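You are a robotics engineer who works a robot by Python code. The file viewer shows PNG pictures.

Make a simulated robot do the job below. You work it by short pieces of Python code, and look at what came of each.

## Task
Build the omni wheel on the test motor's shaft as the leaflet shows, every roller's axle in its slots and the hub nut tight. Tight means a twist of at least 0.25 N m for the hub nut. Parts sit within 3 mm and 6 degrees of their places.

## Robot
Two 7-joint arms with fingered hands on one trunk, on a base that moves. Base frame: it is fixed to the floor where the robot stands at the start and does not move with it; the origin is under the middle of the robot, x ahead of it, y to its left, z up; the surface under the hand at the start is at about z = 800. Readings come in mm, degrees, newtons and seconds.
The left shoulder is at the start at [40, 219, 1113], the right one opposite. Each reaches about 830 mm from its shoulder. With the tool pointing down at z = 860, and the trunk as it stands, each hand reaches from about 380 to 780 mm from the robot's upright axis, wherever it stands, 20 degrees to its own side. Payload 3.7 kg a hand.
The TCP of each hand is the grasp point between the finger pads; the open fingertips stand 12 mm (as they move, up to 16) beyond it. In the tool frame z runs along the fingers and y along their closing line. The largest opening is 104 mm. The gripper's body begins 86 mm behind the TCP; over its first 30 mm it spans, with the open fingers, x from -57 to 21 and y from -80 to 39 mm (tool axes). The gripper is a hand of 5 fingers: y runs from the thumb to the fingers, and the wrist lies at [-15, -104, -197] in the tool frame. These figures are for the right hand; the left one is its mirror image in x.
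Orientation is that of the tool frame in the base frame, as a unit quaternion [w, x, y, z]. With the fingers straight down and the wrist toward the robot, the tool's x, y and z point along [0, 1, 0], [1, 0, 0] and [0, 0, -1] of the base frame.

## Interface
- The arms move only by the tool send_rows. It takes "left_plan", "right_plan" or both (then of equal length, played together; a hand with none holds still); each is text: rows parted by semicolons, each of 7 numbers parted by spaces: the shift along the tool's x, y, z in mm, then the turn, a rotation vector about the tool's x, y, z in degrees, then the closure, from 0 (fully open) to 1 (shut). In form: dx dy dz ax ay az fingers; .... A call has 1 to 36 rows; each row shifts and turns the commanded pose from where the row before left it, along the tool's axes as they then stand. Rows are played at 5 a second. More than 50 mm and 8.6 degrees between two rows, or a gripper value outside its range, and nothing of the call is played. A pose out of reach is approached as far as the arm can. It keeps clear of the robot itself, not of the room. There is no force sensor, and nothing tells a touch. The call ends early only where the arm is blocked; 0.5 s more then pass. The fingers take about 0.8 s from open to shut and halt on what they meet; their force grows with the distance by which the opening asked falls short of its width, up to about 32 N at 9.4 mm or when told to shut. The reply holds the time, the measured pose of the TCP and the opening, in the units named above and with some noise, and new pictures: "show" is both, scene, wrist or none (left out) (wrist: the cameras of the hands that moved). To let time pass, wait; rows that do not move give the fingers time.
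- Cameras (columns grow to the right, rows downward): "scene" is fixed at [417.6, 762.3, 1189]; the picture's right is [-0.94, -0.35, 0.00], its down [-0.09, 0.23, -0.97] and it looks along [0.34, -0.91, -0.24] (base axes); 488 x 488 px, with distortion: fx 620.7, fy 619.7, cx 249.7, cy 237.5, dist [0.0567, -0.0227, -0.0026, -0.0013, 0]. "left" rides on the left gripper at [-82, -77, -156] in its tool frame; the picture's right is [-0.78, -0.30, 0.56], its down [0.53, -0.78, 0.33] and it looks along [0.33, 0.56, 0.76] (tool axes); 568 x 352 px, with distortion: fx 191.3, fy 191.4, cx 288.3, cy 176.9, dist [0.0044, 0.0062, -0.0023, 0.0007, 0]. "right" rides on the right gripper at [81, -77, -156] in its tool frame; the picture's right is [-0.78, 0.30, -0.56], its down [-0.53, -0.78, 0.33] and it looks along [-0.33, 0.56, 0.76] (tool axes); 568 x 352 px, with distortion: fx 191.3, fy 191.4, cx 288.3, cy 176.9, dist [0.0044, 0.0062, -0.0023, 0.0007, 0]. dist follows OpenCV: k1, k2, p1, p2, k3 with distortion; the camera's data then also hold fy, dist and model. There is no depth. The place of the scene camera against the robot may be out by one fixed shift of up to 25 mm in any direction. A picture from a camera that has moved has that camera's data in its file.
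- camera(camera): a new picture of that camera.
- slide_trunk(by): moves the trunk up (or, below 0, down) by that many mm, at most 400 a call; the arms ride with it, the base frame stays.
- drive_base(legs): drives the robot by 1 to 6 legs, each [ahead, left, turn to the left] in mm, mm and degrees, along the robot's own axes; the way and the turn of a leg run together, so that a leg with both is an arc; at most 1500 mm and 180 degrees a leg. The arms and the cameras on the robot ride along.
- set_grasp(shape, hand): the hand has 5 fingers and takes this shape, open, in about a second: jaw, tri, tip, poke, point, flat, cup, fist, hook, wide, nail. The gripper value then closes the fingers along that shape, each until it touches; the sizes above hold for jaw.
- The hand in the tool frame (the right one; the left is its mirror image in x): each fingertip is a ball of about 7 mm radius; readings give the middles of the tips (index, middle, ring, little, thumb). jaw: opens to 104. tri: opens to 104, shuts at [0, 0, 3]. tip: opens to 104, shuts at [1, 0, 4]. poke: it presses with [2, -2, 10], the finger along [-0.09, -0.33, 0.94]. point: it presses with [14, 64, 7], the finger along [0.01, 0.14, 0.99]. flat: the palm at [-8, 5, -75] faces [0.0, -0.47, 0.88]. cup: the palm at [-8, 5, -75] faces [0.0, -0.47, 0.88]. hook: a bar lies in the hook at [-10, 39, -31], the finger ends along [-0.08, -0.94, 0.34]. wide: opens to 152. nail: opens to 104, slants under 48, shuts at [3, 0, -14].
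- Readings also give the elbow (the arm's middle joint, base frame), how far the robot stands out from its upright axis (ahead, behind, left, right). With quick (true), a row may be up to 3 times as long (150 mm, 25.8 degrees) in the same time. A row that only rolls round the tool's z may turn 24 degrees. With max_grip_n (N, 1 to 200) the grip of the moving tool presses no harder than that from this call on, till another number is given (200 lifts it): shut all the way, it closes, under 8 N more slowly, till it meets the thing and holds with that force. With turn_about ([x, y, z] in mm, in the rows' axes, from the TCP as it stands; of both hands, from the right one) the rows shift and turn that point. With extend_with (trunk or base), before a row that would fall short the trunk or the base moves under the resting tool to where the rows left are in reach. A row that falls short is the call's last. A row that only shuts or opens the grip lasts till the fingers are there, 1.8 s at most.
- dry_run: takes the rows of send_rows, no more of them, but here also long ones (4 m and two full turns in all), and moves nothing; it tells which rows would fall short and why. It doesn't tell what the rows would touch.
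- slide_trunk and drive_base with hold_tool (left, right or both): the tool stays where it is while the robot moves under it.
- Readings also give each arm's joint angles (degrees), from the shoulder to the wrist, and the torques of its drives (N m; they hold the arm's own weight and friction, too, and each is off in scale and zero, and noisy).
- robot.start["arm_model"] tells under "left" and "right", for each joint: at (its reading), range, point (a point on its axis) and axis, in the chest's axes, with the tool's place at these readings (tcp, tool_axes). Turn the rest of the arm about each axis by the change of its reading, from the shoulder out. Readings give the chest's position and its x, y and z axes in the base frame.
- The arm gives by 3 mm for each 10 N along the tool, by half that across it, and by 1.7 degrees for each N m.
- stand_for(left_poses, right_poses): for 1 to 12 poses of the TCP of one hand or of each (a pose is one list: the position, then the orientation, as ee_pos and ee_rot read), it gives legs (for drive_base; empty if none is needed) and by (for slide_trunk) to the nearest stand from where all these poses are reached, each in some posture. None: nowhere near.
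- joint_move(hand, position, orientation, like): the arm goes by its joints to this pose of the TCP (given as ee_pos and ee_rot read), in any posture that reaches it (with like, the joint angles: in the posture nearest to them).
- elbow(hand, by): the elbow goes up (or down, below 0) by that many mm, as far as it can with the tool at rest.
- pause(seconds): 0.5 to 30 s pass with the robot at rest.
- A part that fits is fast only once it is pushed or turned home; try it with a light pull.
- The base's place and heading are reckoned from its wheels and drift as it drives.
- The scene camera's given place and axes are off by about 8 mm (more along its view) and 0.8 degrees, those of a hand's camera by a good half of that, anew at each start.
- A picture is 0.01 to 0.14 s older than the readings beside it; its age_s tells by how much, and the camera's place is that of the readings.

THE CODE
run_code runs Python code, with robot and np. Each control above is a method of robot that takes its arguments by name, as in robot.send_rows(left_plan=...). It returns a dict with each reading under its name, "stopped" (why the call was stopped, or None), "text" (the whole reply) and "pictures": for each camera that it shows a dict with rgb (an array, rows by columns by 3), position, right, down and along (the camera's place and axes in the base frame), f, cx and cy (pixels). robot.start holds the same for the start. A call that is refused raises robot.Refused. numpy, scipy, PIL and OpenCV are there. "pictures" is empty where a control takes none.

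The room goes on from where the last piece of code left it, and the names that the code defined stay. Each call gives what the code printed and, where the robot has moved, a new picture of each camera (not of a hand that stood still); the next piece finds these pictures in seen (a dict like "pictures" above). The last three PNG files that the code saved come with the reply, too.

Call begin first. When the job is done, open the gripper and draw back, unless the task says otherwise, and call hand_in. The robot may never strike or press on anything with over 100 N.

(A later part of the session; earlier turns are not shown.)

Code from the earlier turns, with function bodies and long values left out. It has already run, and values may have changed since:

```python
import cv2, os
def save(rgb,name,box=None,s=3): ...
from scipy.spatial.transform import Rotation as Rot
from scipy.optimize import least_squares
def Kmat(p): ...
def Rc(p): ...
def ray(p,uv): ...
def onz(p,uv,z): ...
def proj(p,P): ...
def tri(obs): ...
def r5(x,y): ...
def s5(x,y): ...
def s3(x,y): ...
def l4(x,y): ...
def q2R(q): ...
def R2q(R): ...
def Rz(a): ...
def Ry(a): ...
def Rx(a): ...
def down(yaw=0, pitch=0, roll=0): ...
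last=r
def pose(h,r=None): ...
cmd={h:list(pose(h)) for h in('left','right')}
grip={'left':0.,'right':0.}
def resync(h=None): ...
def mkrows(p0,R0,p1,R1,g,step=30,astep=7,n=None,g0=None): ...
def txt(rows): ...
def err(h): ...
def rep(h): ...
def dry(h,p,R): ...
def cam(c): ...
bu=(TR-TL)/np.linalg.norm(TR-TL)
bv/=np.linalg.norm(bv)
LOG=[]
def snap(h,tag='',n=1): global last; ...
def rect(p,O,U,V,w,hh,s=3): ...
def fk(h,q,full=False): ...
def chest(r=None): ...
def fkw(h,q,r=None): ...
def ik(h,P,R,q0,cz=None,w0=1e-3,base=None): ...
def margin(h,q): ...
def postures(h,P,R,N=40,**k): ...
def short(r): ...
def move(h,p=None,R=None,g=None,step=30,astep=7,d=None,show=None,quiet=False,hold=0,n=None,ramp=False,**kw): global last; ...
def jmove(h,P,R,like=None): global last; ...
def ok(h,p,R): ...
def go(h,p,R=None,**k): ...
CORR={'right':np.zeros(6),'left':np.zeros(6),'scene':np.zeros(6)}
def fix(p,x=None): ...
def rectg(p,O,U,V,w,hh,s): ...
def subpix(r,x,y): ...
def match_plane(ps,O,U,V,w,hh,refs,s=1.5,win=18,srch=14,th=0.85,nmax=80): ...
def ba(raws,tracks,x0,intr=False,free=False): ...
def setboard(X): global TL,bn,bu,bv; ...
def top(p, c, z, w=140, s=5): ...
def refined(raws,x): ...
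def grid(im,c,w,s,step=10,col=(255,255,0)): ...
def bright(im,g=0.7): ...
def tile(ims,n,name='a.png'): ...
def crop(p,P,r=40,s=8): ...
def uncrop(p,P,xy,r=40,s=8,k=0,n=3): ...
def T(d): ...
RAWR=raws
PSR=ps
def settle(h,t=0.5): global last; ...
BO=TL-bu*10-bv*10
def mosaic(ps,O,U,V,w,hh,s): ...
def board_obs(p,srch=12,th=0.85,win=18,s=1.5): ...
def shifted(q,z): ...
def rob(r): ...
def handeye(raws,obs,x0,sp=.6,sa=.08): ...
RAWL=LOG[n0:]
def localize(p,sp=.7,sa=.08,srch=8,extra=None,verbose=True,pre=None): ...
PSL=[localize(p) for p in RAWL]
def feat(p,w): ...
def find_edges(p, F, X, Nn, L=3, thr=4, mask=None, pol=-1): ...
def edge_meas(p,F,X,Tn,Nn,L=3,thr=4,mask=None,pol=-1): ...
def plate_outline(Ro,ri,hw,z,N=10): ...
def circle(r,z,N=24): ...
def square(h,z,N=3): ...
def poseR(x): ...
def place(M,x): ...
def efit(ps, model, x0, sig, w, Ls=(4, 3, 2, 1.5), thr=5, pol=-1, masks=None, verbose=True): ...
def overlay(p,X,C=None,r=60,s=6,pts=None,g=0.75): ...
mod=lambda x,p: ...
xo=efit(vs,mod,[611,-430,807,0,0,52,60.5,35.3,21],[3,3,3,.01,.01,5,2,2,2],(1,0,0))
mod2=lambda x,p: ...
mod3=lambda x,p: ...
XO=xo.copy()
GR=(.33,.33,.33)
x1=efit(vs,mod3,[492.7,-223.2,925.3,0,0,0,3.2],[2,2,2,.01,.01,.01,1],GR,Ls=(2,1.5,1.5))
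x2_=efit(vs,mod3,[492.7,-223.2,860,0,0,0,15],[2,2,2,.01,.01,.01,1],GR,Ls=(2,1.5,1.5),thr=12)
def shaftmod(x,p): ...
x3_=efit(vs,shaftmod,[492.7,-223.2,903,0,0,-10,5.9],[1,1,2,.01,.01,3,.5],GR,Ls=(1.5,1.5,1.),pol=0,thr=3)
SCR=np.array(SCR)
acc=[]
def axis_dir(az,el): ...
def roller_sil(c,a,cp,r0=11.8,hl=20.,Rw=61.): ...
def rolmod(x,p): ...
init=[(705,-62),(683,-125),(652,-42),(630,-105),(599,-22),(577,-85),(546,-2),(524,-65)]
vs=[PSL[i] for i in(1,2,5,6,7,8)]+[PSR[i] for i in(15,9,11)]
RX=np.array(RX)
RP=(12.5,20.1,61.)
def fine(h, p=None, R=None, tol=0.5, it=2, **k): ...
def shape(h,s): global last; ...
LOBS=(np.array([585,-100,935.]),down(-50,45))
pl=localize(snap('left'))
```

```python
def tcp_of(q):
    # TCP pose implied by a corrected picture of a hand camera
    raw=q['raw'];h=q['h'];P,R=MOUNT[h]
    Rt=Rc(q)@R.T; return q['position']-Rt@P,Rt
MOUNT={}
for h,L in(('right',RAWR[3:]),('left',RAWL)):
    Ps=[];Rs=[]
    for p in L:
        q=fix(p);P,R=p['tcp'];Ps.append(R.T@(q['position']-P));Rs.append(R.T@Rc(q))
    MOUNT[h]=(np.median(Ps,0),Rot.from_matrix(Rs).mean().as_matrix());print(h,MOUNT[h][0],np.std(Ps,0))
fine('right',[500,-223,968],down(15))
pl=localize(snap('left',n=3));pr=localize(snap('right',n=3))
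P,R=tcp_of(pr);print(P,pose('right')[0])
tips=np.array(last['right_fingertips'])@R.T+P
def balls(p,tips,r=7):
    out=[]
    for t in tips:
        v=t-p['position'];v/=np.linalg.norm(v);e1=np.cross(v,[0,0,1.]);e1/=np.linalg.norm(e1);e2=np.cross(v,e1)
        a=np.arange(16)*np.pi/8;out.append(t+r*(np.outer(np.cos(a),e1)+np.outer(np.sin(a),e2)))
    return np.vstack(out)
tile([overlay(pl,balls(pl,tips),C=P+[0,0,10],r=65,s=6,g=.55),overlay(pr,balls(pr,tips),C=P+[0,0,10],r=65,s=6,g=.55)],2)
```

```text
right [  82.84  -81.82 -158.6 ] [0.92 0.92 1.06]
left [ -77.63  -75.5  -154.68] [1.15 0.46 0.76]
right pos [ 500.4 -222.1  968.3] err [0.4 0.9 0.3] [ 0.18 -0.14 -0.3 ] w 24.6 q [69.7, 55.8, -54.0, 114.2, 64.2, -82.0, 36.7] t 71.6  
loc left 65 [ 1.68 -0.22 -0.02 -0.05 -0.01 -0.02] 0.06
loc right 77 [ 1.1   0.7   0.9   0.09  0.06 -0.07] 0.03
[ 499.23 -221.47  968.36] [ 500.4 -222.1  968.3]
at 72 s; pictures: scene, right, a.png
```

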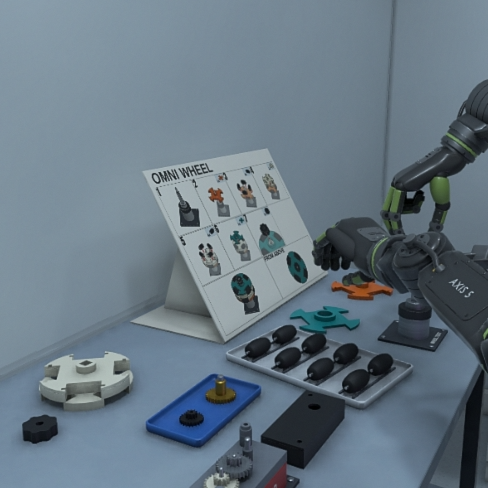

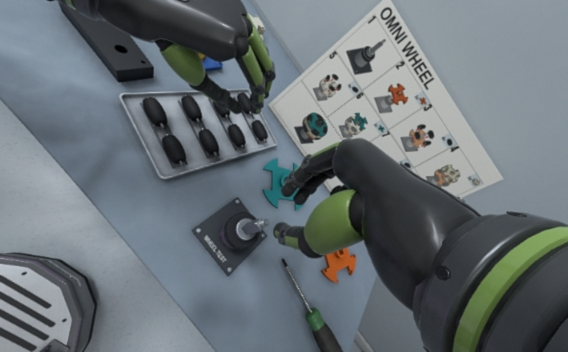

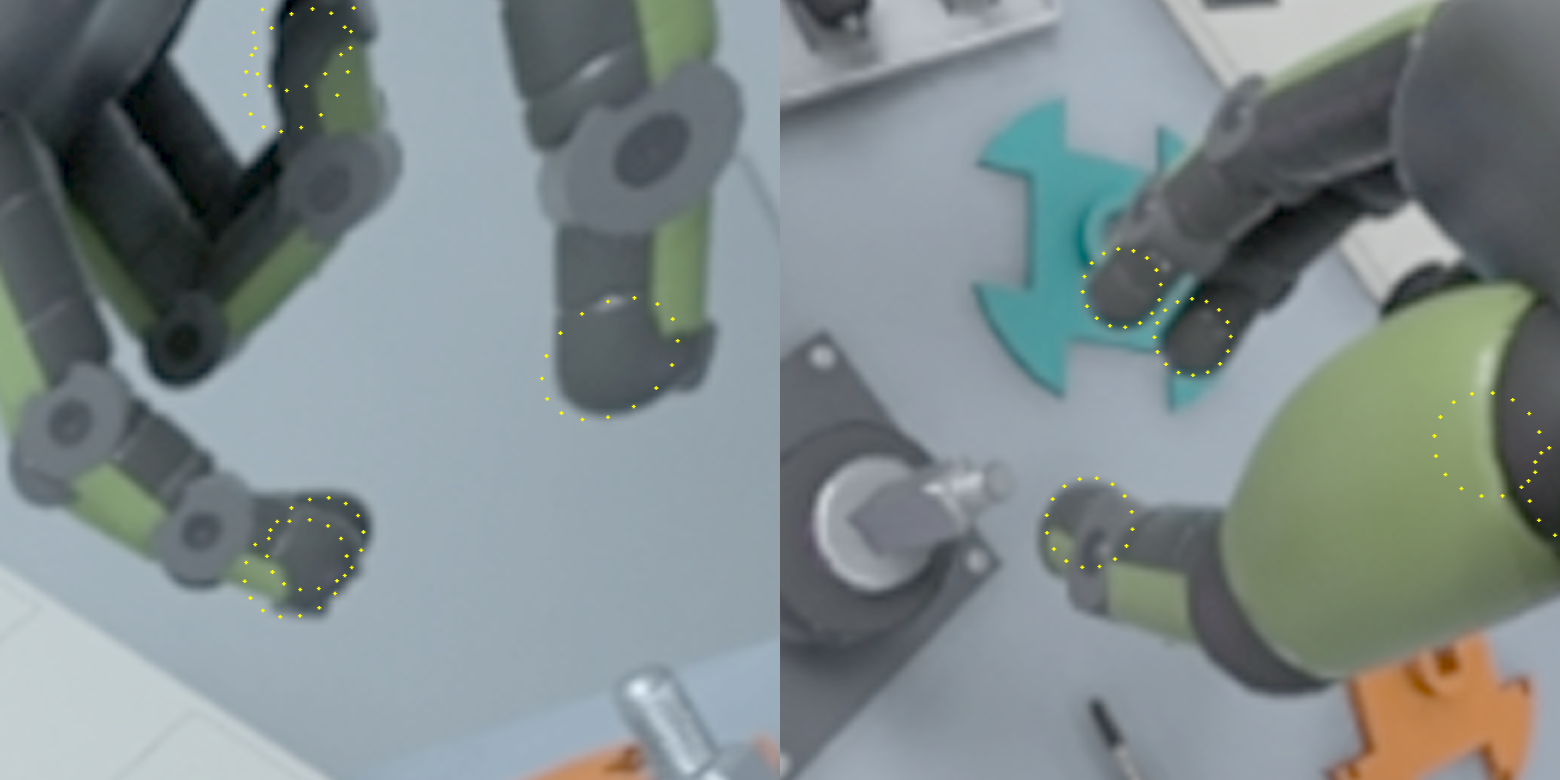

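```python
def disc_obs(p,P,r,thr=10,minfrac=.7,L0=3,w=GR,pol=-1):
    F=feat(p,w);x=np.array(P,float);M=circle(r,0,24)
    u=proj(p,x)[0]
    if (x-p['position'])@p['along']<20 or not(3<u[0]<p['rgb'].shape[1]-3 and 3<u[1]<p['rgb'].shape[0]-3): return None
    for L in(L0,1.5,1.2):
        m=edge_meas(p,F,M[0]+x,M[1],M[2],L=L,thr=thr,pol=pol)
        if m[2].mean()<minfrac: return None
        f=lambda z:((proj(p,M[0]+x+[z[0],z[1],0])-m[0])*m[1]).sum(1)[m[2]]+z[2]
        o=least_squares(f,[1e-3,1e-3,0],loss='cauchy',f_scale=.15);x=x+[o.x[0],o.x[1],0]
    if np.median(np.abs(o.fun))>.13 or abs(o.x[2])>.6: return None
    return proj(p,x)[0]
def motor_pts(m):
    c=np.array([m[0],m[1],0.]);return np.array([c+Rz(m[2]+45+90*k)@[m[3],0,m[4]] for k in range(4)]+[c+[0,0,m[5]],c+[0,0,m[6]]])
MM=np.array([492.55,-223,-9.95,53.75,806.8,860.6,924.]);MR=[2.75]*4+[14.9,3.1]
V=[];
for p in PSR+PSL[:8]+[pl,pr]:
    mo=[(k,disc_obs(p,P,MR[k],minfrac=.7 if k!=4 else .55)) for k,P in enumerate(motor_pts(MM))];mo=[(k,u) for k,u in mo if u is not None]
    if len(mo)>=2:
        o=board_obs(p,6);V.append((fix(p),p,np.array([a for a,b in o]),np.array([b for a,b in o]),mo));print(p['h'],len(o),[k for k,u in mo])
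def f(x,parts=False):
    MP=motor_pts(x[:7]);a=[];b=[]
    for i,(q,p,X,U,mo) in enumerate(V):
        z=x[7+6*i:13+6*i];q=shifted(q,z)
        a.append((proj(q,X)-U).ravel()/.25);b.append((proj(q,MP[[k for k,u in mo]])-np.array([u for k,u in mo])).ravel()/.08)
    if parts: return np.concatenate(a)*.25,np.concatenate(b)*.08
    return np.r_[rob(np.concatenate(a)),rob(np.concatenate(b)),(x[7:].reshape(-1,6)/np.array([.7]*3+[.08]*3)).ravel()]
o=least_squares(f,np.r_[MM,np.zeros(6*len(V))],max_nfev=25,x_scale='jac');print(o.x[:7],[np.median(np.abs(v)) for v in f(o.x,True)]);print(f(o.x,True)[1])
```

```text
right 112 [0, 1, 2, 3, 4, 5]
right 96 [0, 3]
right 44 [0, 3]
right 25 [0, 1, 2, 3, 5]
right 56 [0, 3]
right 76 [0, 3, 5]
right 78 [0, 2, 3, 5]
right 77 [0, 1, 2, 3, 4, 5]
left 109 [0, 3]
left 98 [0, 3, 4]
left 110 [0, 3]
left 62 [0, 1, 2, 3, 4, 5]
left 65 [0, 4]
right 77 [0, 1, 2, 4]
[ 492.64 -222.67   -9.96   53.84  806.46  861.33  923.64] [np.float64(0.03637292660533831), np.float64(0.07177470047680856)]
[ 0.04  0.    0.08  0.19  0.03 -0.07  0.21 -0.05 -0.13  0.04 -0.16 -0.05 -0.01  0.06  0.   -0.13 -0.    0.13 -0.03 -0.03 -0.01  0.18  0.02  0.14 -0.01 -0.07
  0.08  0.03 -0.09 -0.08 -0.05  0.11 -0.01 -0.16  0.18  0.14  0.29  0.04 -0.11 -0.12  0.15  0.04  0.02 -0.01  0.22 -0.01 -0.53 -0.04 -0.04  0.11 -0.    0.12
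  0.09 -0.03  0.07 -0.03 -0.4  -0.06 -0.39  0.01 -0.02  0.08 -0.02 -0.12 -0.3   0.07  0.09 -0.16 -0.01 -0.02 -0.25  0.02  0.14 -0.07 -0.12 -0.11  0.01  0.03
 -0.02 -0.01 -0.19 -0.13  0.03 -0.05  0.07  0.17 -0.12  0.01  0.01 -0.   -0.07  0.1  -0.01  0.08  0.02 -0.03 -0.11 -0.11]
at 72 s; pictures: none, as the robot has not moved
```

```python
from scipy.sparse import lil_matrix
# joint BA: views of both cameras, board points on a free plane, motor model
ALLV=[]
for p in PSR+PSL[:8]+[pl,pr]:
    mo=[(k,disc_obs(p,P,MR[k],minfrac=.7 if k!=4 else .55)) for k,P in enumerate(motor_pts(o.x[:7]))];mo=[(k,u) for k,u in mo if u is not None]
    ob=board_obs(p,6);X=np.array([a for a,b in ob])
    ALLV.append((p['raw'],np.c_[(X-BO)@bu,(X-BO)@bv],np.array([b for a,b in ob]),mo))
def fproj(p,P):
    c=(P-p['position'])@np.array([p['right'],p['down'],p['along']]).T;x=c[:,0]/c[:,2];y=c[:,1]/c[:,2]
    k1,k2,p1,p2,k3=p['dist'];r2=x*x+y*y;k=1+k1*r2+k2*r2*r2
    return np.c_[(x*k+2*p1*x*y+p2*(r2+2*x*x))*p['f']+p['cx'],(y*k+p1*(r2+2*y*y)+2*p2*x*y)*p['fy']+p['cy']]
def boardpts(b,uv):
    d=uv-[225,165];u=d[:,0]*(1+b[6]*1e-3)+d[:,1]*b[8]*1e-3;v=d[:,1]*(1+b[7]*1e-3)
    return BO+225*bu+165*bv+b[:3]+(np.outer(u,bu)+np.outer(v,bv))@Rot.from_rotvec(np.radians(b[3:6])).as_matrix().T
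def fj(x,parts=False):
    MP=motor_pts(x[:7]);b_=x[7:16];he={'right':x[16:25],'left':x[25:34]};a=[];b=[]
    for i,(p,uv,U,mo) in enumerate(ALLV):
        h=he[p['h']].copy();h[6]*=1e-3
        q=shifted(fix(p,h),x[34+6*i:40+6*i])
        a.append((fproj(q,boardpts(b_,uv))-U).ravel()/.15)
        if mo: b.append((fproj(q,MP[[k for k,u in mo]])-np.array([u for k,u in mo])).ravel()/.08)
    if parts: return np.concatenate(a)*.15,np.concatenate(b)*.08
    return np.r_[rob(np.concatenate(a)),rob(np.concatenate(b)),(x[34:].reshape(-1,6)/np.array([.6]*3+[.06]*3)).ravel(),x[22]/3,x[31]/3,x[23:25],x[32:34]]
x0=np.r_[o.x[:7],np.zeros(9),CORR['right'],0,0,0,CORR['left'],0,0,0,np.zeros(6*len(ALLV))]+1e-3
oj=least_squares(fj,x0,max_nfev=20,x_scale='jac');sd=np.sqrt(np.diag(np.linalg.inv(oj.jac.T@oj.jac)))
for a,b in((0,7),(7,16),(16,25),(25,34)): print(oj.x[a:b],sd[a:b])
print([np.median(np.abs(v)) for v in fj(oj.x,True)],np.abs(fj(oj.x,True)[1]).max(),oj.x[34:].reshape(-1,6).std(0))
```

```text
[ 493.09 -223.16   -9.87   53.86  805.96  860.88  923.47] [0.36 0.36 0.05 0.07 0.66 0.63 0.62]
[ 0.59  0.09 -0.19 -0.13 -0.08  0.09  1.01  0.43  0.55] [0.48 0.41 0.6  0.02 0.03 0.05 1.24 1.25 0.15]
[-2.39  1.13 -4.44 -0.19 -0.06  0.25 -0.27 -0.44 -0.33] [0.42 0.42 0.51 0.04 0.03 0.04 0.49 0.08 0.07]
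[-4.3  -0.14  3.33  0.6   0.19 -0.35  1.79 -0.42 -0.24] [0.57 0.49 0.56 0.04 0.04 0.04 0.75 0.12 0.1 ]
[np.float64(0.028801307200652104), np.float64(0.04471152692491387)] 0.9473351418229186 [0.84 0.58 0.61 0.04 0.03 0.04]
at 72 s; pictures: none, as the robot has not moved
```

```python
def fj2(z):
    x=z.copy();x[22:25]=[0,-.5,-.5];x[31:34]=[0,-.5,-.5];return np.r_[fj(x),z[22:25],z[31:34]]
oj=least_squares(fj2,oj.x,max_nfev=20,x_scale='jac');xj=oj.x.copy();xj[22:25]=[0,-.5,-.5];xj[31:34]=[0,-.5,-.5]
print(xj[:7],xj[7:16],xj[16:22],xj[25:31],[np.median(np.abs(v)) for v in fj(xj,True)])
CORR['right']=xj[16:25].copy();CORR['left']=xj[25:34].copy();CORR['scene']=np.r_[np.zeros(6),0,-.5,-.5]
MM=xj[:7].copy();SH=MM[:2].copy();SYAW=MM[2];MP=motor_pts(MM)
NV=[shifted(fix(v[0]),xj[34+6*i:40+6*i]) for i,v in enumerate(ALLV)]
PSR=NV[:len(PSR)];
c3=boardpts(xj[7:16],np.array([[0,0],[1,0],[0,1.]]));BO=c3[0];bu=c3[1]-c3[0];bv=c3[2]-c3[0]
MB,MBm=mosaic(NV,BO,bu,bv,450,330,1.5);MBs=cv2.GaussianBlur(MB,(0,0),1.0)
def proj(p,P): return fproj(p,np.atleast_2d(np.array(P,float)))
USEM=[0,1,2,3,4,5]
def localize(p,sp=.7,sa=.06,srch=8,verbose=True,pre=None,use=None):
    q=fix(p) if pre is None else pre
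    o=board_obs(q,srch);X=[a for a,b in o];U=[b for a,b in o];W=[.15]*len(o);z=np.zeros(6)
    def solve(z):
        X_,U_,W_=np.array(X),np.array(U),np.array(W)[:,None]
        return least_squares(lambda z: np.r_[rob(((proj(shifted(q,z),X_)-U_)/W_).ravel()),z/np.array([sp]*3+[sa]*3)],z+1e-3).x
    if len(o)>=6: z=solve(z)
    else: X=[];U=[];W=[]
    ks=[]
    for k in (USEM if use is None else use):
        u=disc_obs(shifted(q,z),MP[k],MR[k],minfrac=.7 if k!=4 else .55,L0=2)
        if u is not None: X.append(MP[k]);U.append(u);W.append(.05);ks.append(k)
    if ks: z=solve(z)
    q=shifted(q,z);q['z']=z;q['nl']=len(X)
    if verbose: print('loc',p['h'],len(o),ks,z,(np.median(np.abs(proj(q,X)-U)).round(2),np.abs(proj(q,X)-U)[-max(1,len(ks)):].max().round(2)) if X else '')
    return q
PSL=[localize(p) for p in RAWL[:9]]
for h,nom in(('right',[81,-77,-156]),('left',[-82,-77,-156])):
    L=[p for p in LOG if p['h']==h][3:]
    D=np.array([p['tcp'][1].T@(np.array(p['position'])-p['tcp'][0]) for p in L]);print(h,np.median(D,0),D.std(0))
    Rm=Rot.from_matrix([p['tcp'][1].T@Rc(p) for p in L]).mean().as_matrix()
    MOUNT[h]=(np.array(nom)+Rm@CORR[h][:3],Rm@Rot.from_rotvec(np.radians(CORR[h][3:6])).as_matrix());print(MOUNT[h][0])
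XO=efit([PSR[i] for i in(4,6,11,7,0,13,1,12)],mod,XO,[3,3,3,.01,.01,5,2,2,2],(1,0,0))
vs=[PSL[i] for i in(1,2,5,6,7)]+[PSR[i] for i in(15,9,11)]
RX=np.array([efit(vs,rolmod,[*x[:2],817,69.3,0],[3,3,.5,1,.3],GR,pol=1,thr=10,Ls=(1.5,1.5)) for x in RX])
```

```text
[ 493.15 -223.15   -9.87   53.84  806.27  861.25  923.83] [ 0.62  0.07 -0.13 -0.12 -0.08  0.09  1.49  0.9   0.82] [-2.4   0.94 -4.57 -0.18 -0.06  0.26] [-4.67 -0.77  3.67  0.58  0.21 -0.34] [np.float64(0.030341238122701952), np.float64(0.05369575394497872)]
loc left 96 [0] [-0.09 -0.62 -0.1  -0.05 -0.01 -0.04] (np.float64(0.04), np.float64(0.07))
loc left 109 [0, 3] [-0.35  0.94 -0.35 -0.04 -0.01 -0.02] (np.float64(0.04), np.float64(0.06))
loc left 98 [0, 3] [ 0.03 -0.4   0.31  0.    0.06  0.06] (np.float64(0.04), np.float64(0.13))
loc left 106 [] [ 0.63  0.05  0.83 -0.03 -0.02 -0.02] (np.float64(0.04), np.float64(0.02))
loc left 110 [0, 3] [ 0.47 -0.02  0.93 -0.01  0.05 -0.05] (np.float64(0.05), np.float64(0.11))
loc left 92 [3] [ 0.22 -0.18  0.44  0.03 -0.02  0.05] (np.float64(0.04), np.float64(0.09))
loc left 62 [0, 1, 2, 3, 4, 5] [-1.88 -0.12 -1.06  0.05 -0.04  0.04] (np.float64(0.04), np.float64(0.28))
loc left 39 [0] [-0.51  0.34 -0.15  0.01  0.03  0.01] (np.float64(0.03), np.float64(0.01))
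loc left 7 [] [ 0.31 -0.3  -0.18  0.01 -0.02  0.01] (np.float64(0.05), np.float64(0.08))
right [  81.02  -77.47 -155.84] [0.88 1.1  1.03]
[  83.89  -80.98 -157.83]
left [ -81.29  -78.89 -154.8 ] [1.15 0.44 0.84]
[ -77.56  -72.97 -156.06]
fit [ 611.89 -430.36  807.92   -0.     -0.     51.89   60.45   35.56   21.51] sd [0.03 0.05 0.1  0.01 0.01 0.04 0.03 0.03 0.03] n 501 med 0.11
fit [704.52 -61.95 816.56  69.1   -0.39] sd [0.11 0.06 0.17 0.27 0.27] n 176 med 0.11
fit [ 681.62 -123.77  816.31   69.23   -0.17] sd [0.09 0.05 0.15 0.25 0.27] n 199 med 0.11
fit [651.92 -42.35 816.67  69.14  -0.48] sd [0.07 0.06 0.15 0.21 0.26] n 213 med 0.13
fit [ 629.02 -104.22  816.4    69.42   -0.11] sd [0.06 0.05 0.13 0.21 0.27] n 208 med 0.14
fit [599.34 -22.91 816.92  69.39  -0.32] sd [0.05 0.06 0.14 0.17 0.26] n 213 med 0.16
fit [576.39 -84.72 816.58  69.5   -0.17] sd [0.04 0.04 0.12 0.18 0.27] n 223 med 0.18
fit [546.85  -3.43 817.    69.44  -0.19] sd [0.03 0.06 0.13 0.19 0.26] n 176 med 0.19
fit [523.83 -65.16 816.78  69.83  -0.17] sd [0.03 0.04 0.11 0.16 0.27] n 196 med 0.22
at 72 s; pictures: none, as the robot has not moved
```

```python
def vsync(h,n=1,verbose=False):
    q=localize(snap(h,n=n),verbose=verbose);P,R=tcp_of(q)
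    if verbose: print('  tcp',P,'d',P-cmd[h][0],np.degrees(Rot.from_matrix(R@cmd[h][1].T).as_rotvec()))
    cmd[h]=[P,R];return q
def vfine(h,P,R=None,tol=0.25,atol=.15,it=3,first=True,**k):
    P=np.array(P,float);R=cmd[h][1] if R is None else R
    if first: move(h,P,R,quiet=True,hold=2,**k)
    for i in range(it+1):
        q=vsync(h);e=cmd[h][0]-P;a=np.degrees(Rot.from_matrix(cmd[h][1]@R.T).as_rotvec())
        print(' v',h,q['nl'],e,a)
        if (np.abs(e).max()<tol and np.abs(a).max()<atol) or i==it: break
        move(h,P,R,quiet=True,hold=2)
    return q
go('right',[560,-350,970],down(-15),g=0.56)
go('right',[XO[0],XO[1],900],down(-25))
q=vfine('right',[XO[0],XO[1],845],down(-25));rep('right');print(last['right_fingertips'])
x=efit([q],lambda x,p:place(plate_outline(*XO[6:9],0),x),XO[:6],[2,2,.3,.01,.01,2],(1,0,0))
save(bright(q['rgb']),'a.png',(170,110,410,330),5)
```

```text
right pos [ 561.  -351.3  970.1] err [ 1.  -1.3  0.1] [-0.18 -0.14 -0.21] w 44.3 q [71.1, 58.0, -54.2, 97.8, 54.3, -85.3, 46.4] t 73.1  
right pos [ 613.  -430.6  902. ] err [ 1.11 -0.24  2.  ] [ 0.12 -0.19 -0.  ] w 44.3 q [66.5, 54.1, -55.3, 77.2, 48.0, -73.6, 43.6] t 74.7  
 v right 16 [ 1.53 -0.71  0.6 ] [ 0.2  -0.13 -0.07]
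 v right 16 [-0.79  0.3   0.34] [ 0.01 -0.14 -0.12]
 v right 16 [-1.03  0.01 -0.17] [-0.22  0.13 -0.1 ]
 v right 16 [-0.42 -0.18  0.17] [-0.16  0.08 -0.1 ]
right pos [ 611.9 -430.1  845.9] err [0.43 0.44 0.73] [0.04 0.11 0.03] w 44.3 q [60.7, 53.1, -56.0, 75.6, 45.1, -67.7, 45.6] t 78.2  
[[8.1, 30.0, 3.4], [-9.2, 29.9, 4.1], [-24.4, -6.1, -55.1], [-37.3, -7.8, -60.7], [-0.2, -31.0, 3.2]]
numpy/_core/fromnumeric.py:3860: RuntimeWarning: Mean of empty slice.
  return _methods._mean(a, axis=axis, dtype=dtype,
numpy/_core/_methods.py:144: RuntimeWarning: invalid value encountered in scalar divide
  ret = ret.dtype.type(ret / rcount)
fit [ 611.89 -430.36  807.92   -0.     -0.     51.89] sd [2.   2.   0.3  0.01 0.01 2.  ] n 0 med nan
at 78 s; pictures: scene, right, a.png
```

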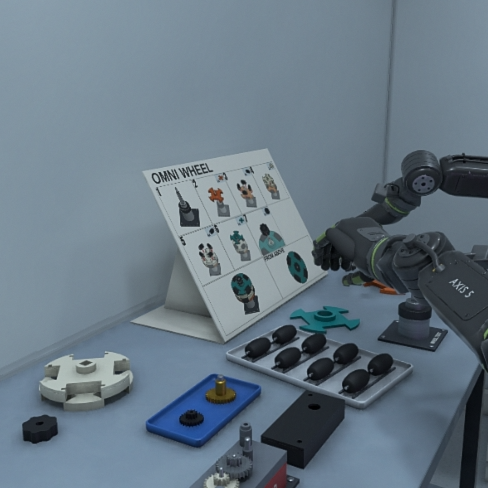

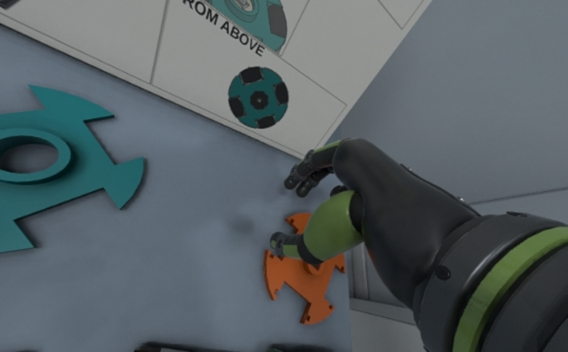

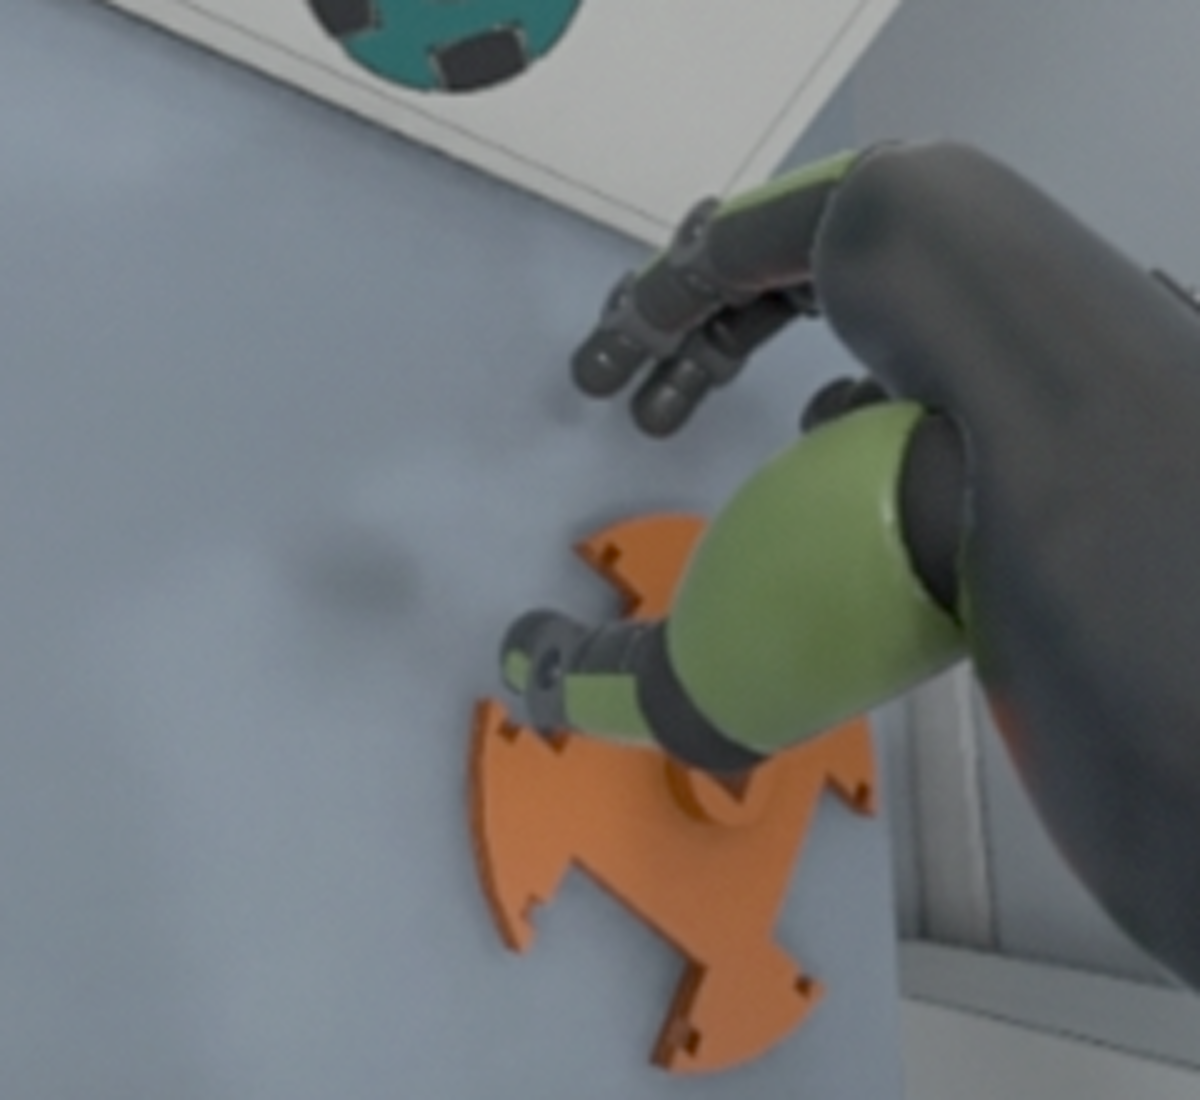

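```python
print(proj(q,XO[:3]),q['position'],q['z'],XO)
c=(590,-400)
ql=localize(snap('left'))
tile([grid(top(q,c,808,360,2.2),c,360,2.2,20),grid(top(PSR[4],c,808,360,2.2),c,360,2.2,20)],2)
save(bright(ql['rgb']),'b.png',(300,50,568,300),5)
```

```text
[[271.09 215.73]] [ 573.95 -319.78 1002.75] [-0.18  0.7   0.63  0.01 -0.02  0.01] [ 611.89 -430.36  807.92   -0.     -0.     51.89   60.45   35.56   21.51]
loc left 65 [0, 4] [ 1.23  0.26 -0.43  0.03 -0.07 -0.02] (np.float64(0.06), np.float64(0.11))
at 78 s; pictures: a.png, b.png
```

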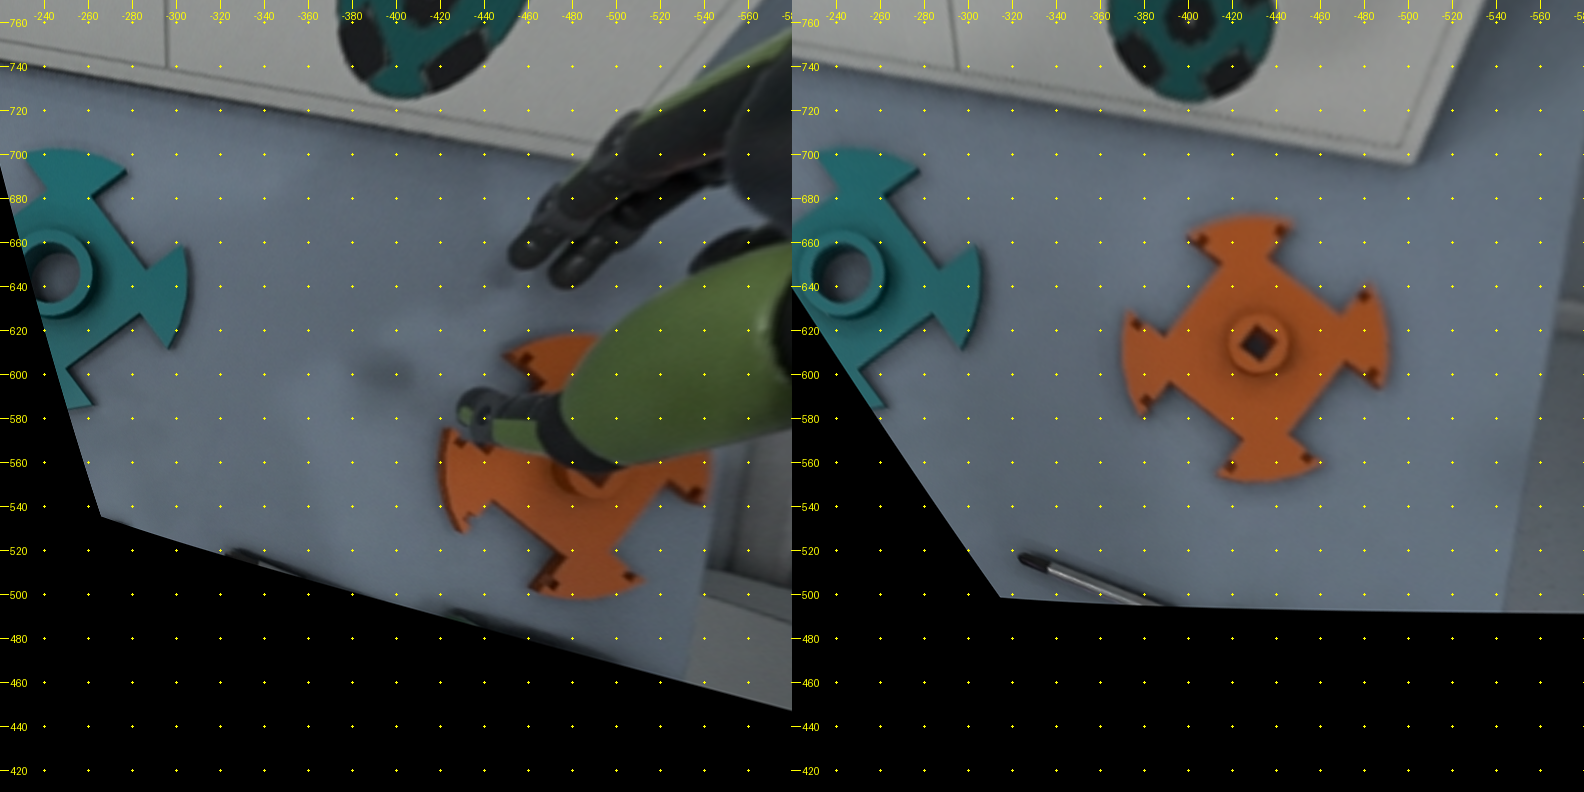

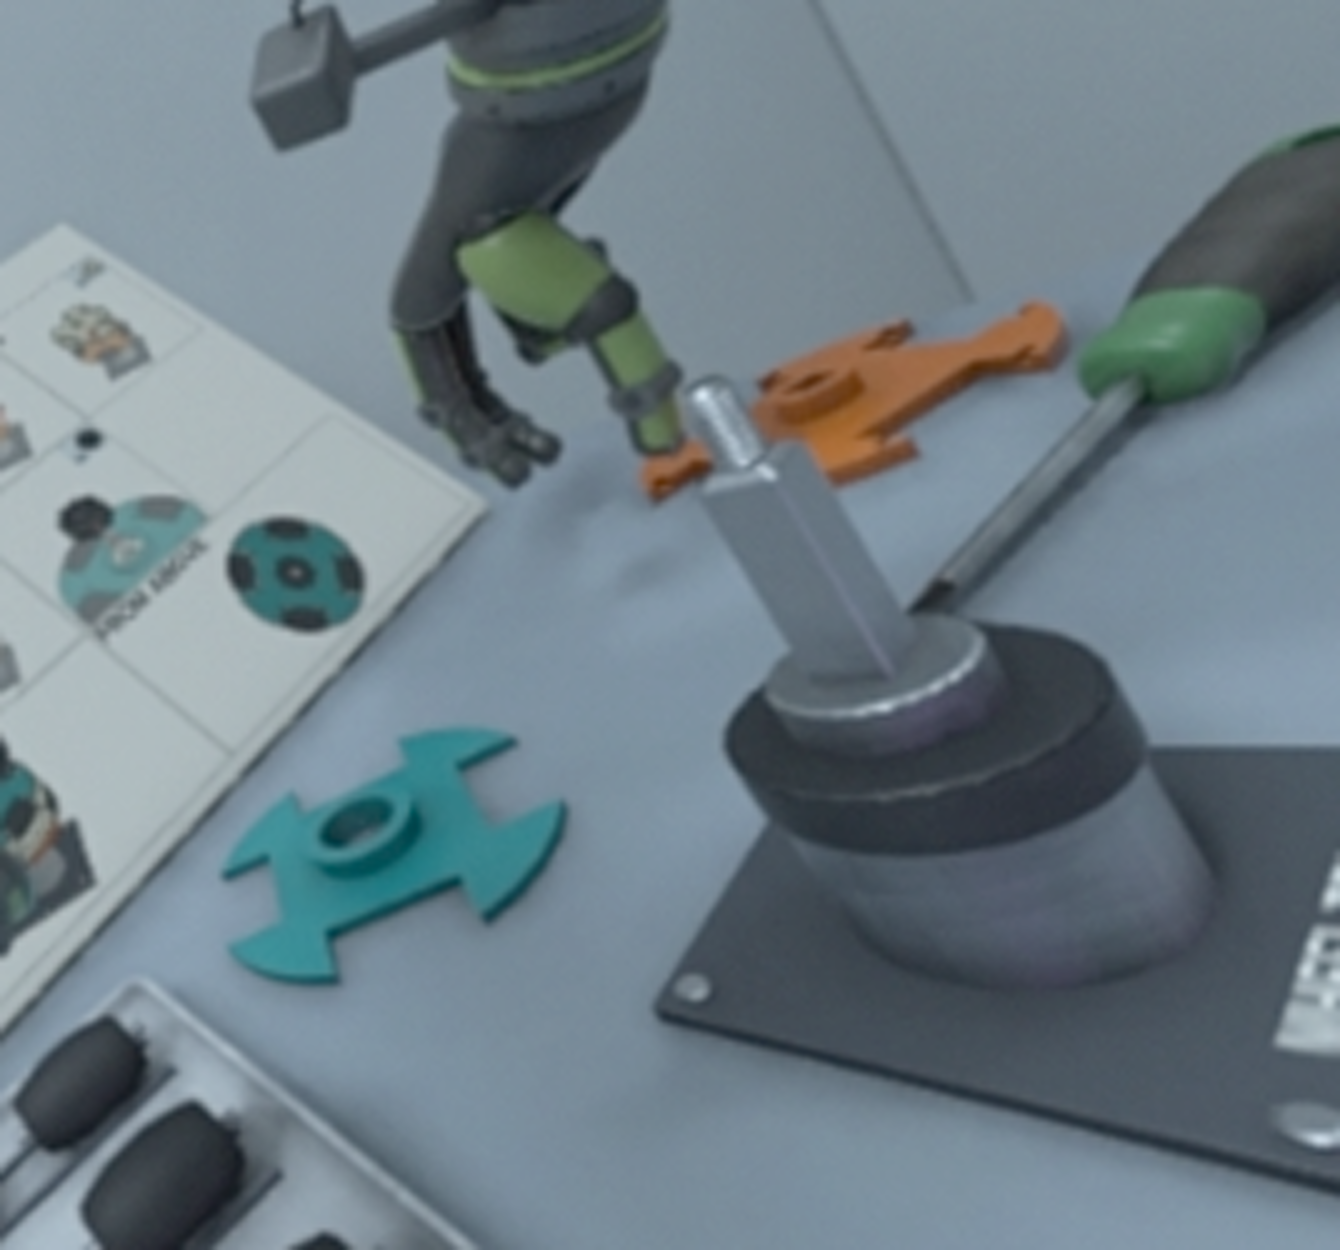

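```python
R4=[p for p in LOG if p['h']=='right'][-5:]
tile([p['rgb'] for p in R4]+[seen['scene']['rgb'][136:488,:][:, :488].repeat(1,0) if False else R4[0]['rgb']*0],3,'b.png')
go('right',[570,-450,930],down(-15))
q=localize(snap('right',n=2))
mod6=lambda x,p:place(plate_outline(*XO[6:9],0),x)
x=efit([q],mod6,[559,-481,807.9,0,0,52],[4,4,.3,.01,.01,3],(1,0,0))
tile([overlay(q,mod6(x,q)[0],r=70,s=6)],1)
```

```text
right pos [ 569.2 -450.   929.6] err [-0.8  0.  -0.4] [ 0.46 -0.22  0.21] w 44.3 q [65.2, 64.5, -52.9, 85.8, 59.0, -71.3, 32.4] t 79.5  
loc right 38 [3] [-1.12 -0.31 -0.05  0.07  0.01  0.  ] (np.float64(0.05), np.float64(0.02))
fit [ 558.21 -483.1   807.94    0.     -0.     51.83] sd [0.09 0.11 0.26 0.01 0.01 0.16] n 49 med 0.08
at 79 s; pictures: scene, right, b.png, a.png
```

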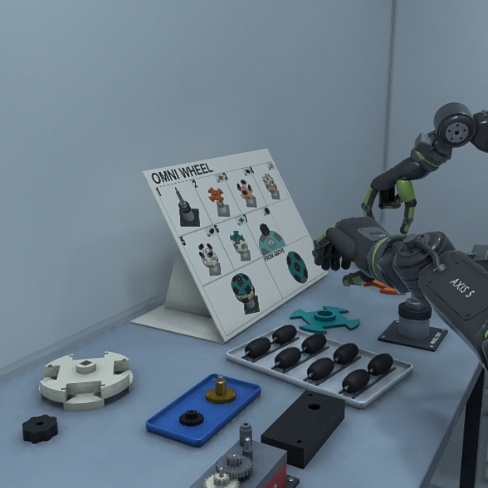

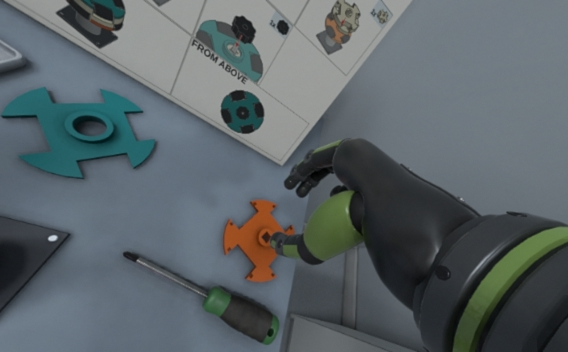

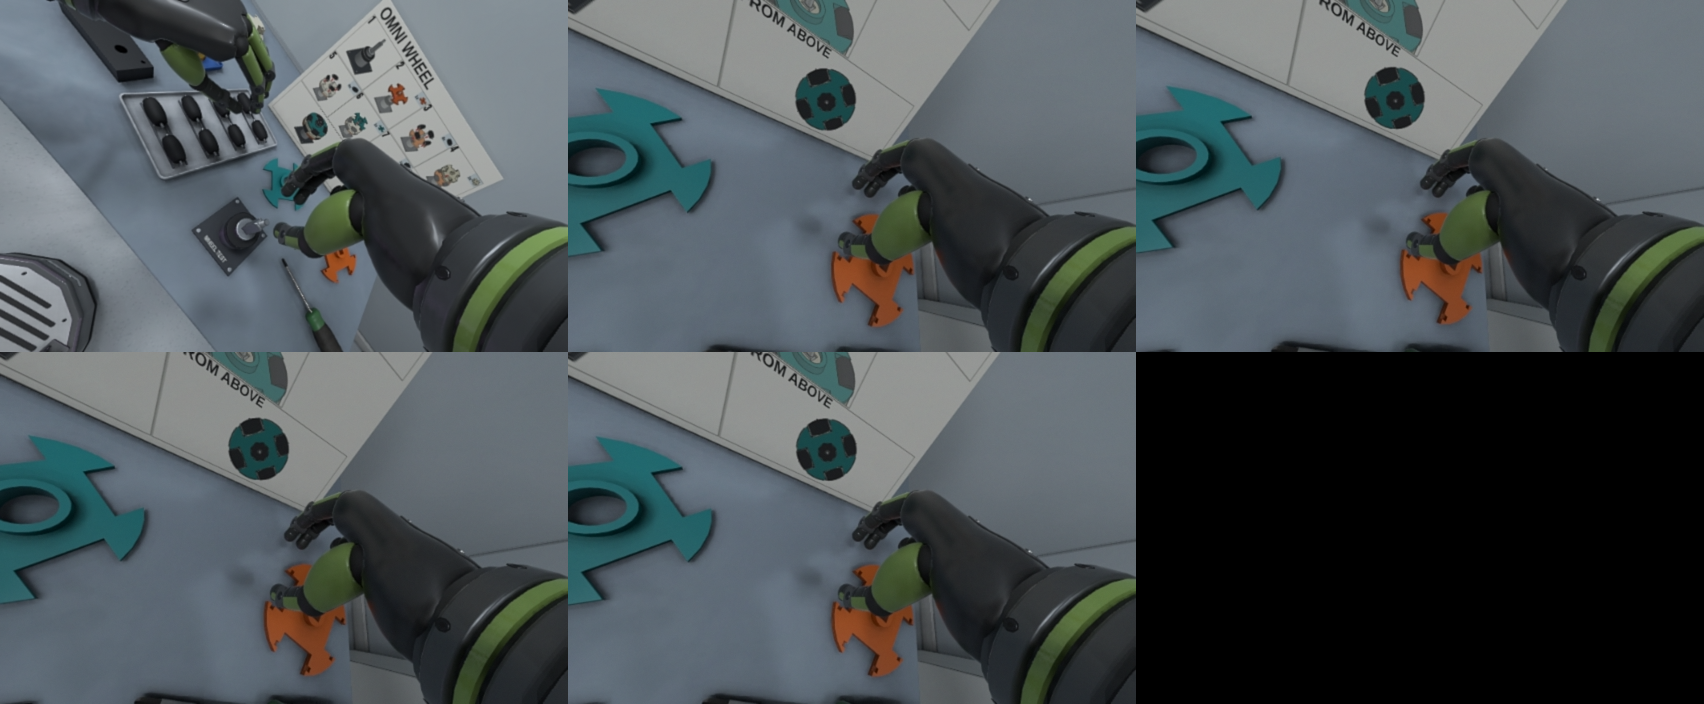

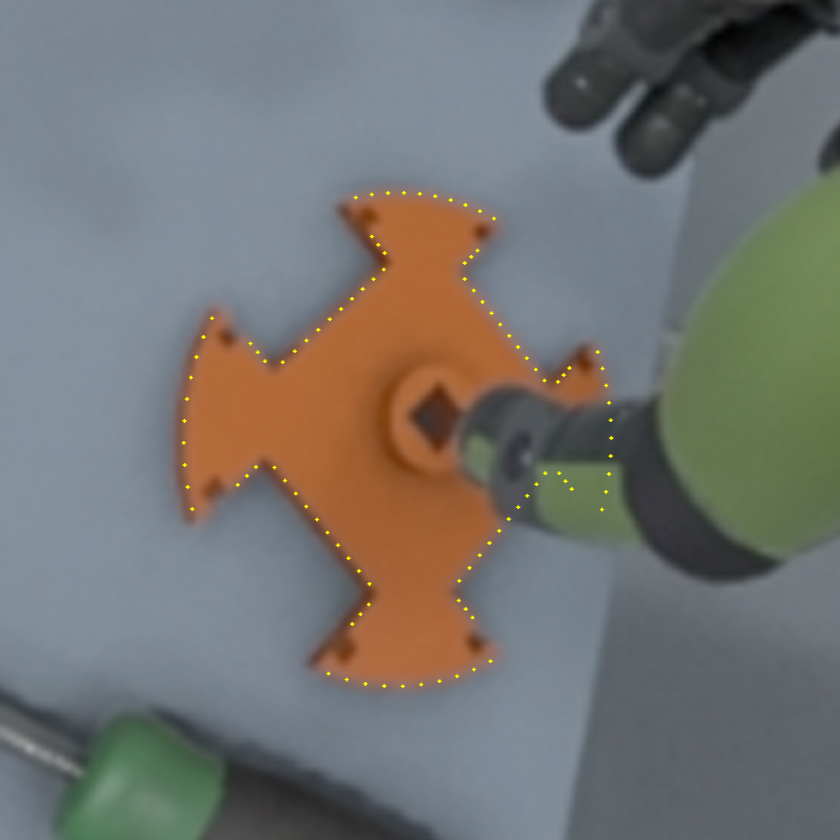

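```python
HM2=np.ones((352,568),np.uint8)
cv2.fillPoly(HM2,[np.array([(300,235),(312,208),(335,190),(330,165),(336,140),(350,135),(375,140),(410,160),(485,210),(568,210),(568,352),(412,352),(410,308),(365,248),(345,252),(318,262)])],0)
HM2[:2]=0;HM2[-2:]=0;HM2[:,:2]=0;HM2[:,-2:]=0
MK={'right':HM2,'left':HM2[:,::-1].copy()}
def fit_orange(qs,x0,sig=(3,3,.3,.01,.01,3),**k):
    def model(x,p):
        A=plate_outline(*XO[6:9],0);return place(A,x)
    return efit(qs,model,x0,sig,(1,0,0),masks=[MK[p['h']] for p in qs],**k)
XP=x.copy()
go('right',[XP[0],XP[1],880],down(-25))
q=vfine('right',[XP[0],XP[1],840],down(-25),it=1)
x=fit_orange([q],XP);P,R=tcp_of(q);print('rel',R.T@(x[:3]-P))
tile([overlay(q,mod6(x,q)[0],r=70,s=6)],1)
```

```text
right pos [ 557.3 -482.1  878.3] err [-0.91  1.   -1.7 ] [ 0.32 -0.07  0.41] w 44.3 q [58.6, 66.6, -53.9, 85.3, 53.4, -67.0, 42.7] t 80.6  
code6:20: RuntimeWarning: overflow encountered in cast
  return cv2.remap(p['rgb'],(xd*p['f']+p['cx']).astype(np.float32),(yd*p['fy']+p['cy']).astype(np.float32),cv2.INTER_CUBIC)
 v right 6 [-1.24  0.28 -2.46] [ 0.22 -0.13  0.46]
 v right 7 [ 1.41 -0.91 -0.28] [-0.23 -0.26  0.03]
fit [ 558.79 -482.88  807.78    0.     -0.     51.7 ] sd [0.05 0.08 0.14 0.01 0.01 0.08] n 89 med 0.11
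rel [ 0.72 -1.42 31.93]
at 82 s; pictures: scene, right, a.png
```

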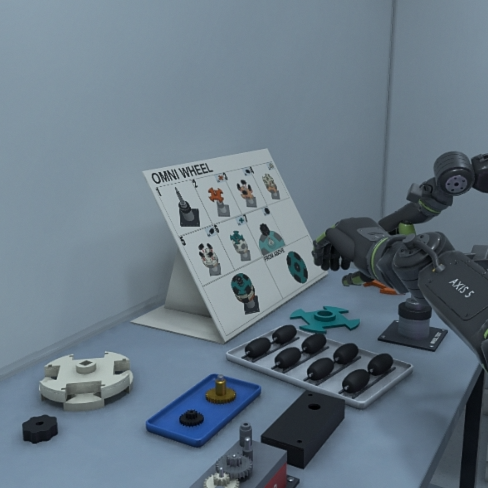

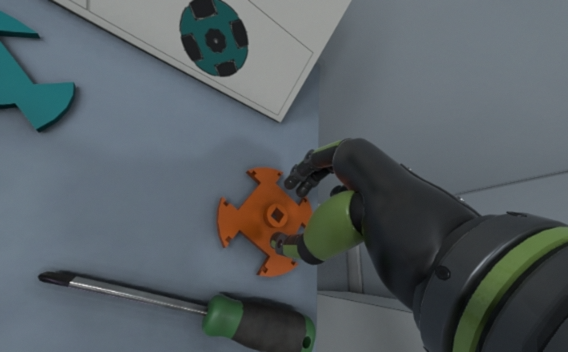

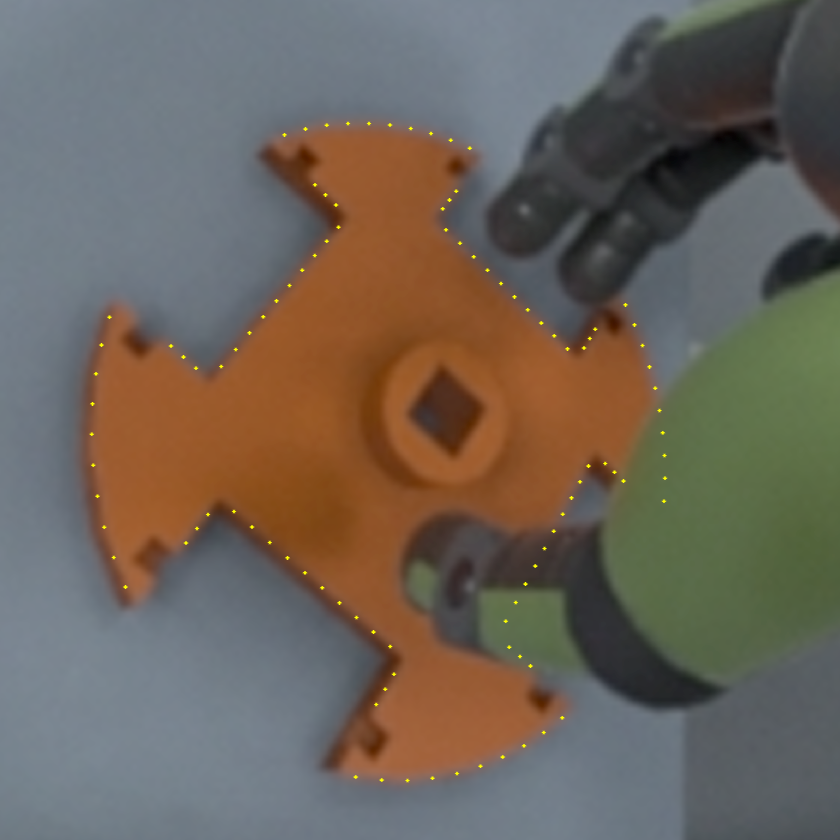

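```python
import warnings;warnings.filterwarnings('ignore')
XP=x.copy()
def rel_orange(n=1):
    q=fix(snap('right',n=n));x=fit_orange([q],XP,(3,3,3,.05,.05,1),verbose=False);P,R=tcp_of(q)
    return P-x[:3],P,q
for d in [(0,0,0),(0,0,0),(-.5,0,0),(-.5,0,0),(-.5,0,0),(-.5,0,0),(1,0,0),(1,0,0),(-1,0,0),(0,1,0),(0,1,0),(0,-1,0),(0,-1,0),(0,0,-1),(0,0,-1),(0,0,1),(0,0,1),(0,0,0)]:
    move('right',d=d,quiet=True,hold=1);a,P,_=rel_orange()
    print(d,'cmd',cmd['right'][0]-XP[:3],'vis',a,'camdata',P-XP[:3],'ee',pose('right')[0]-XP[:3],last['time_s'])
```

```text
(0, 0, 0) cmd [ 0.84 -1.13 31.94] vis [ 0.77 -0.9  32.13] camdata [ 1.19  0.85 32.66] ee [-0.19 -1.02 32.42] 82.6
(0, 0, 0) cmd [ 0.84 -1.13 31.94] vis [ 0.75 -0.89 32.2 ] camdata [ 1.19  0.85 32.66] ee [-0.19 -1.02 32.42] 83.1
(-0.5, 0, 0) cmd [ 0.34 -1.13 31.94] vis [ 0.1  -0.08 32.62] camdata [-0.33  1.34 31.9 ] ee [-0.19 -0.22 33.12] 83.6
(-0.5, 0, 0) cmd [-0.16 -1.13 31.94] vis [-0.8   0.18 33.48] camdata [-1.73  0.78 33.9 ] ee [-1.29  0.08 34.42] 84.3
(-0.5, 0, 0) cmd [-0.66 -1.13 31.94] vis [-1.2  -0.33 33.57] camdata [-2.13  0.26 34.09] ee [-1.69 -0.32 34.62] 84.8
(-0.5, 0, 0) cmd [-1.16 -1.13 31.94] vis [-1.19 -0.29 33.72] camdata [-2.19  0.26 34.19] ee [-1.69 -0.32 34.72] 85.3
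(1, 0, 0) cmd [-0.16 -1.13 31.94] vis [-1.19 -0.26 33.79] camdata [-2.08  0.27 34.19] ee [-1.69 -0.32 34.72] 85.8
(1, 0, 0) cmd [ 0.84 -1.13 31.94] vis [ 0.55  0.28 33.02] camdata [-0.66  0.35 33.48] ee [ 0.71  0.18 33.42] 86.3
(-1, 0, 0) cmd [-0.16 -1.13 31.94] vis [ 0.27 -0.16 33.34] camdata [-1.    0.05 33.99] ee [ 0.41 -0.12 33.92] 86.8
(0, 1, 0) cmd [-0.16 -0.13 31.94] vis [ 0.32  0.66 33.72] camdata [-0.63  1.05 33.71] ee [ 0.11 -0.02 34.52] 87.3
(0, 1, 0) cmd [-0.16  0.87 31.94] vis [ 0.34  1.41 33.36] camdata [-0.2   2.35 34.14] ee [ 1.31  2.08 34.32] 88.0
(0, -1, 0) cmd [-0.16 -0.13 31.94] vis [ 0.28  1.31 33.05] camdata [-0.28  2.2  33.74] ee [ 1.31  1.88 33.82] 88.5
(0, -1, 0) cmd [-0.16 -1.13 31.94] vis [ 0.3  -0.04 33.34] camdata [-0.25  0.57 33.01] ee [-1.09 -0.32 34.32] 89.0
(0, 0, -1) cmd [-0.16 -1.13 30.94] vis [ 0.4   0.64 32.58] camdata [ 0.36  0.56 32.63] ee [-0.49  1.38 33.22] 89.7
(0, 0, -1) cmd [-0.16 -1.13 29.94] vis [-0.14  0.24 31.5 ] camdata [ 0.14 -0.34 32.38] ee [ 0.51 -0.02 30.42] 90.3
(0, 0, 1) cmd [-0.16 -1.13 30.94] vis [ 0.34 -0.08 31.71] camdata [ 0.73  1.08 32.81] ee [ 1.01 -0.22 30.62] 90.7
(0, 0, 1) cmd [-0.16 -1.13 31.94] vis [-0.29  0.36 33.44] camdata [ 0.06  0.71 34.54] ee [ 0.21  0.48 33.12] 91.3
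(0, 0, 0) cmd [-0.16 -1.13 31.94] vis [-0.27  0.16 33.62] camdata [ 0.12  0.5  34.54] ee [ 0.21  0.28 33.12] 91.8
at 92 s; pictures: scene
```

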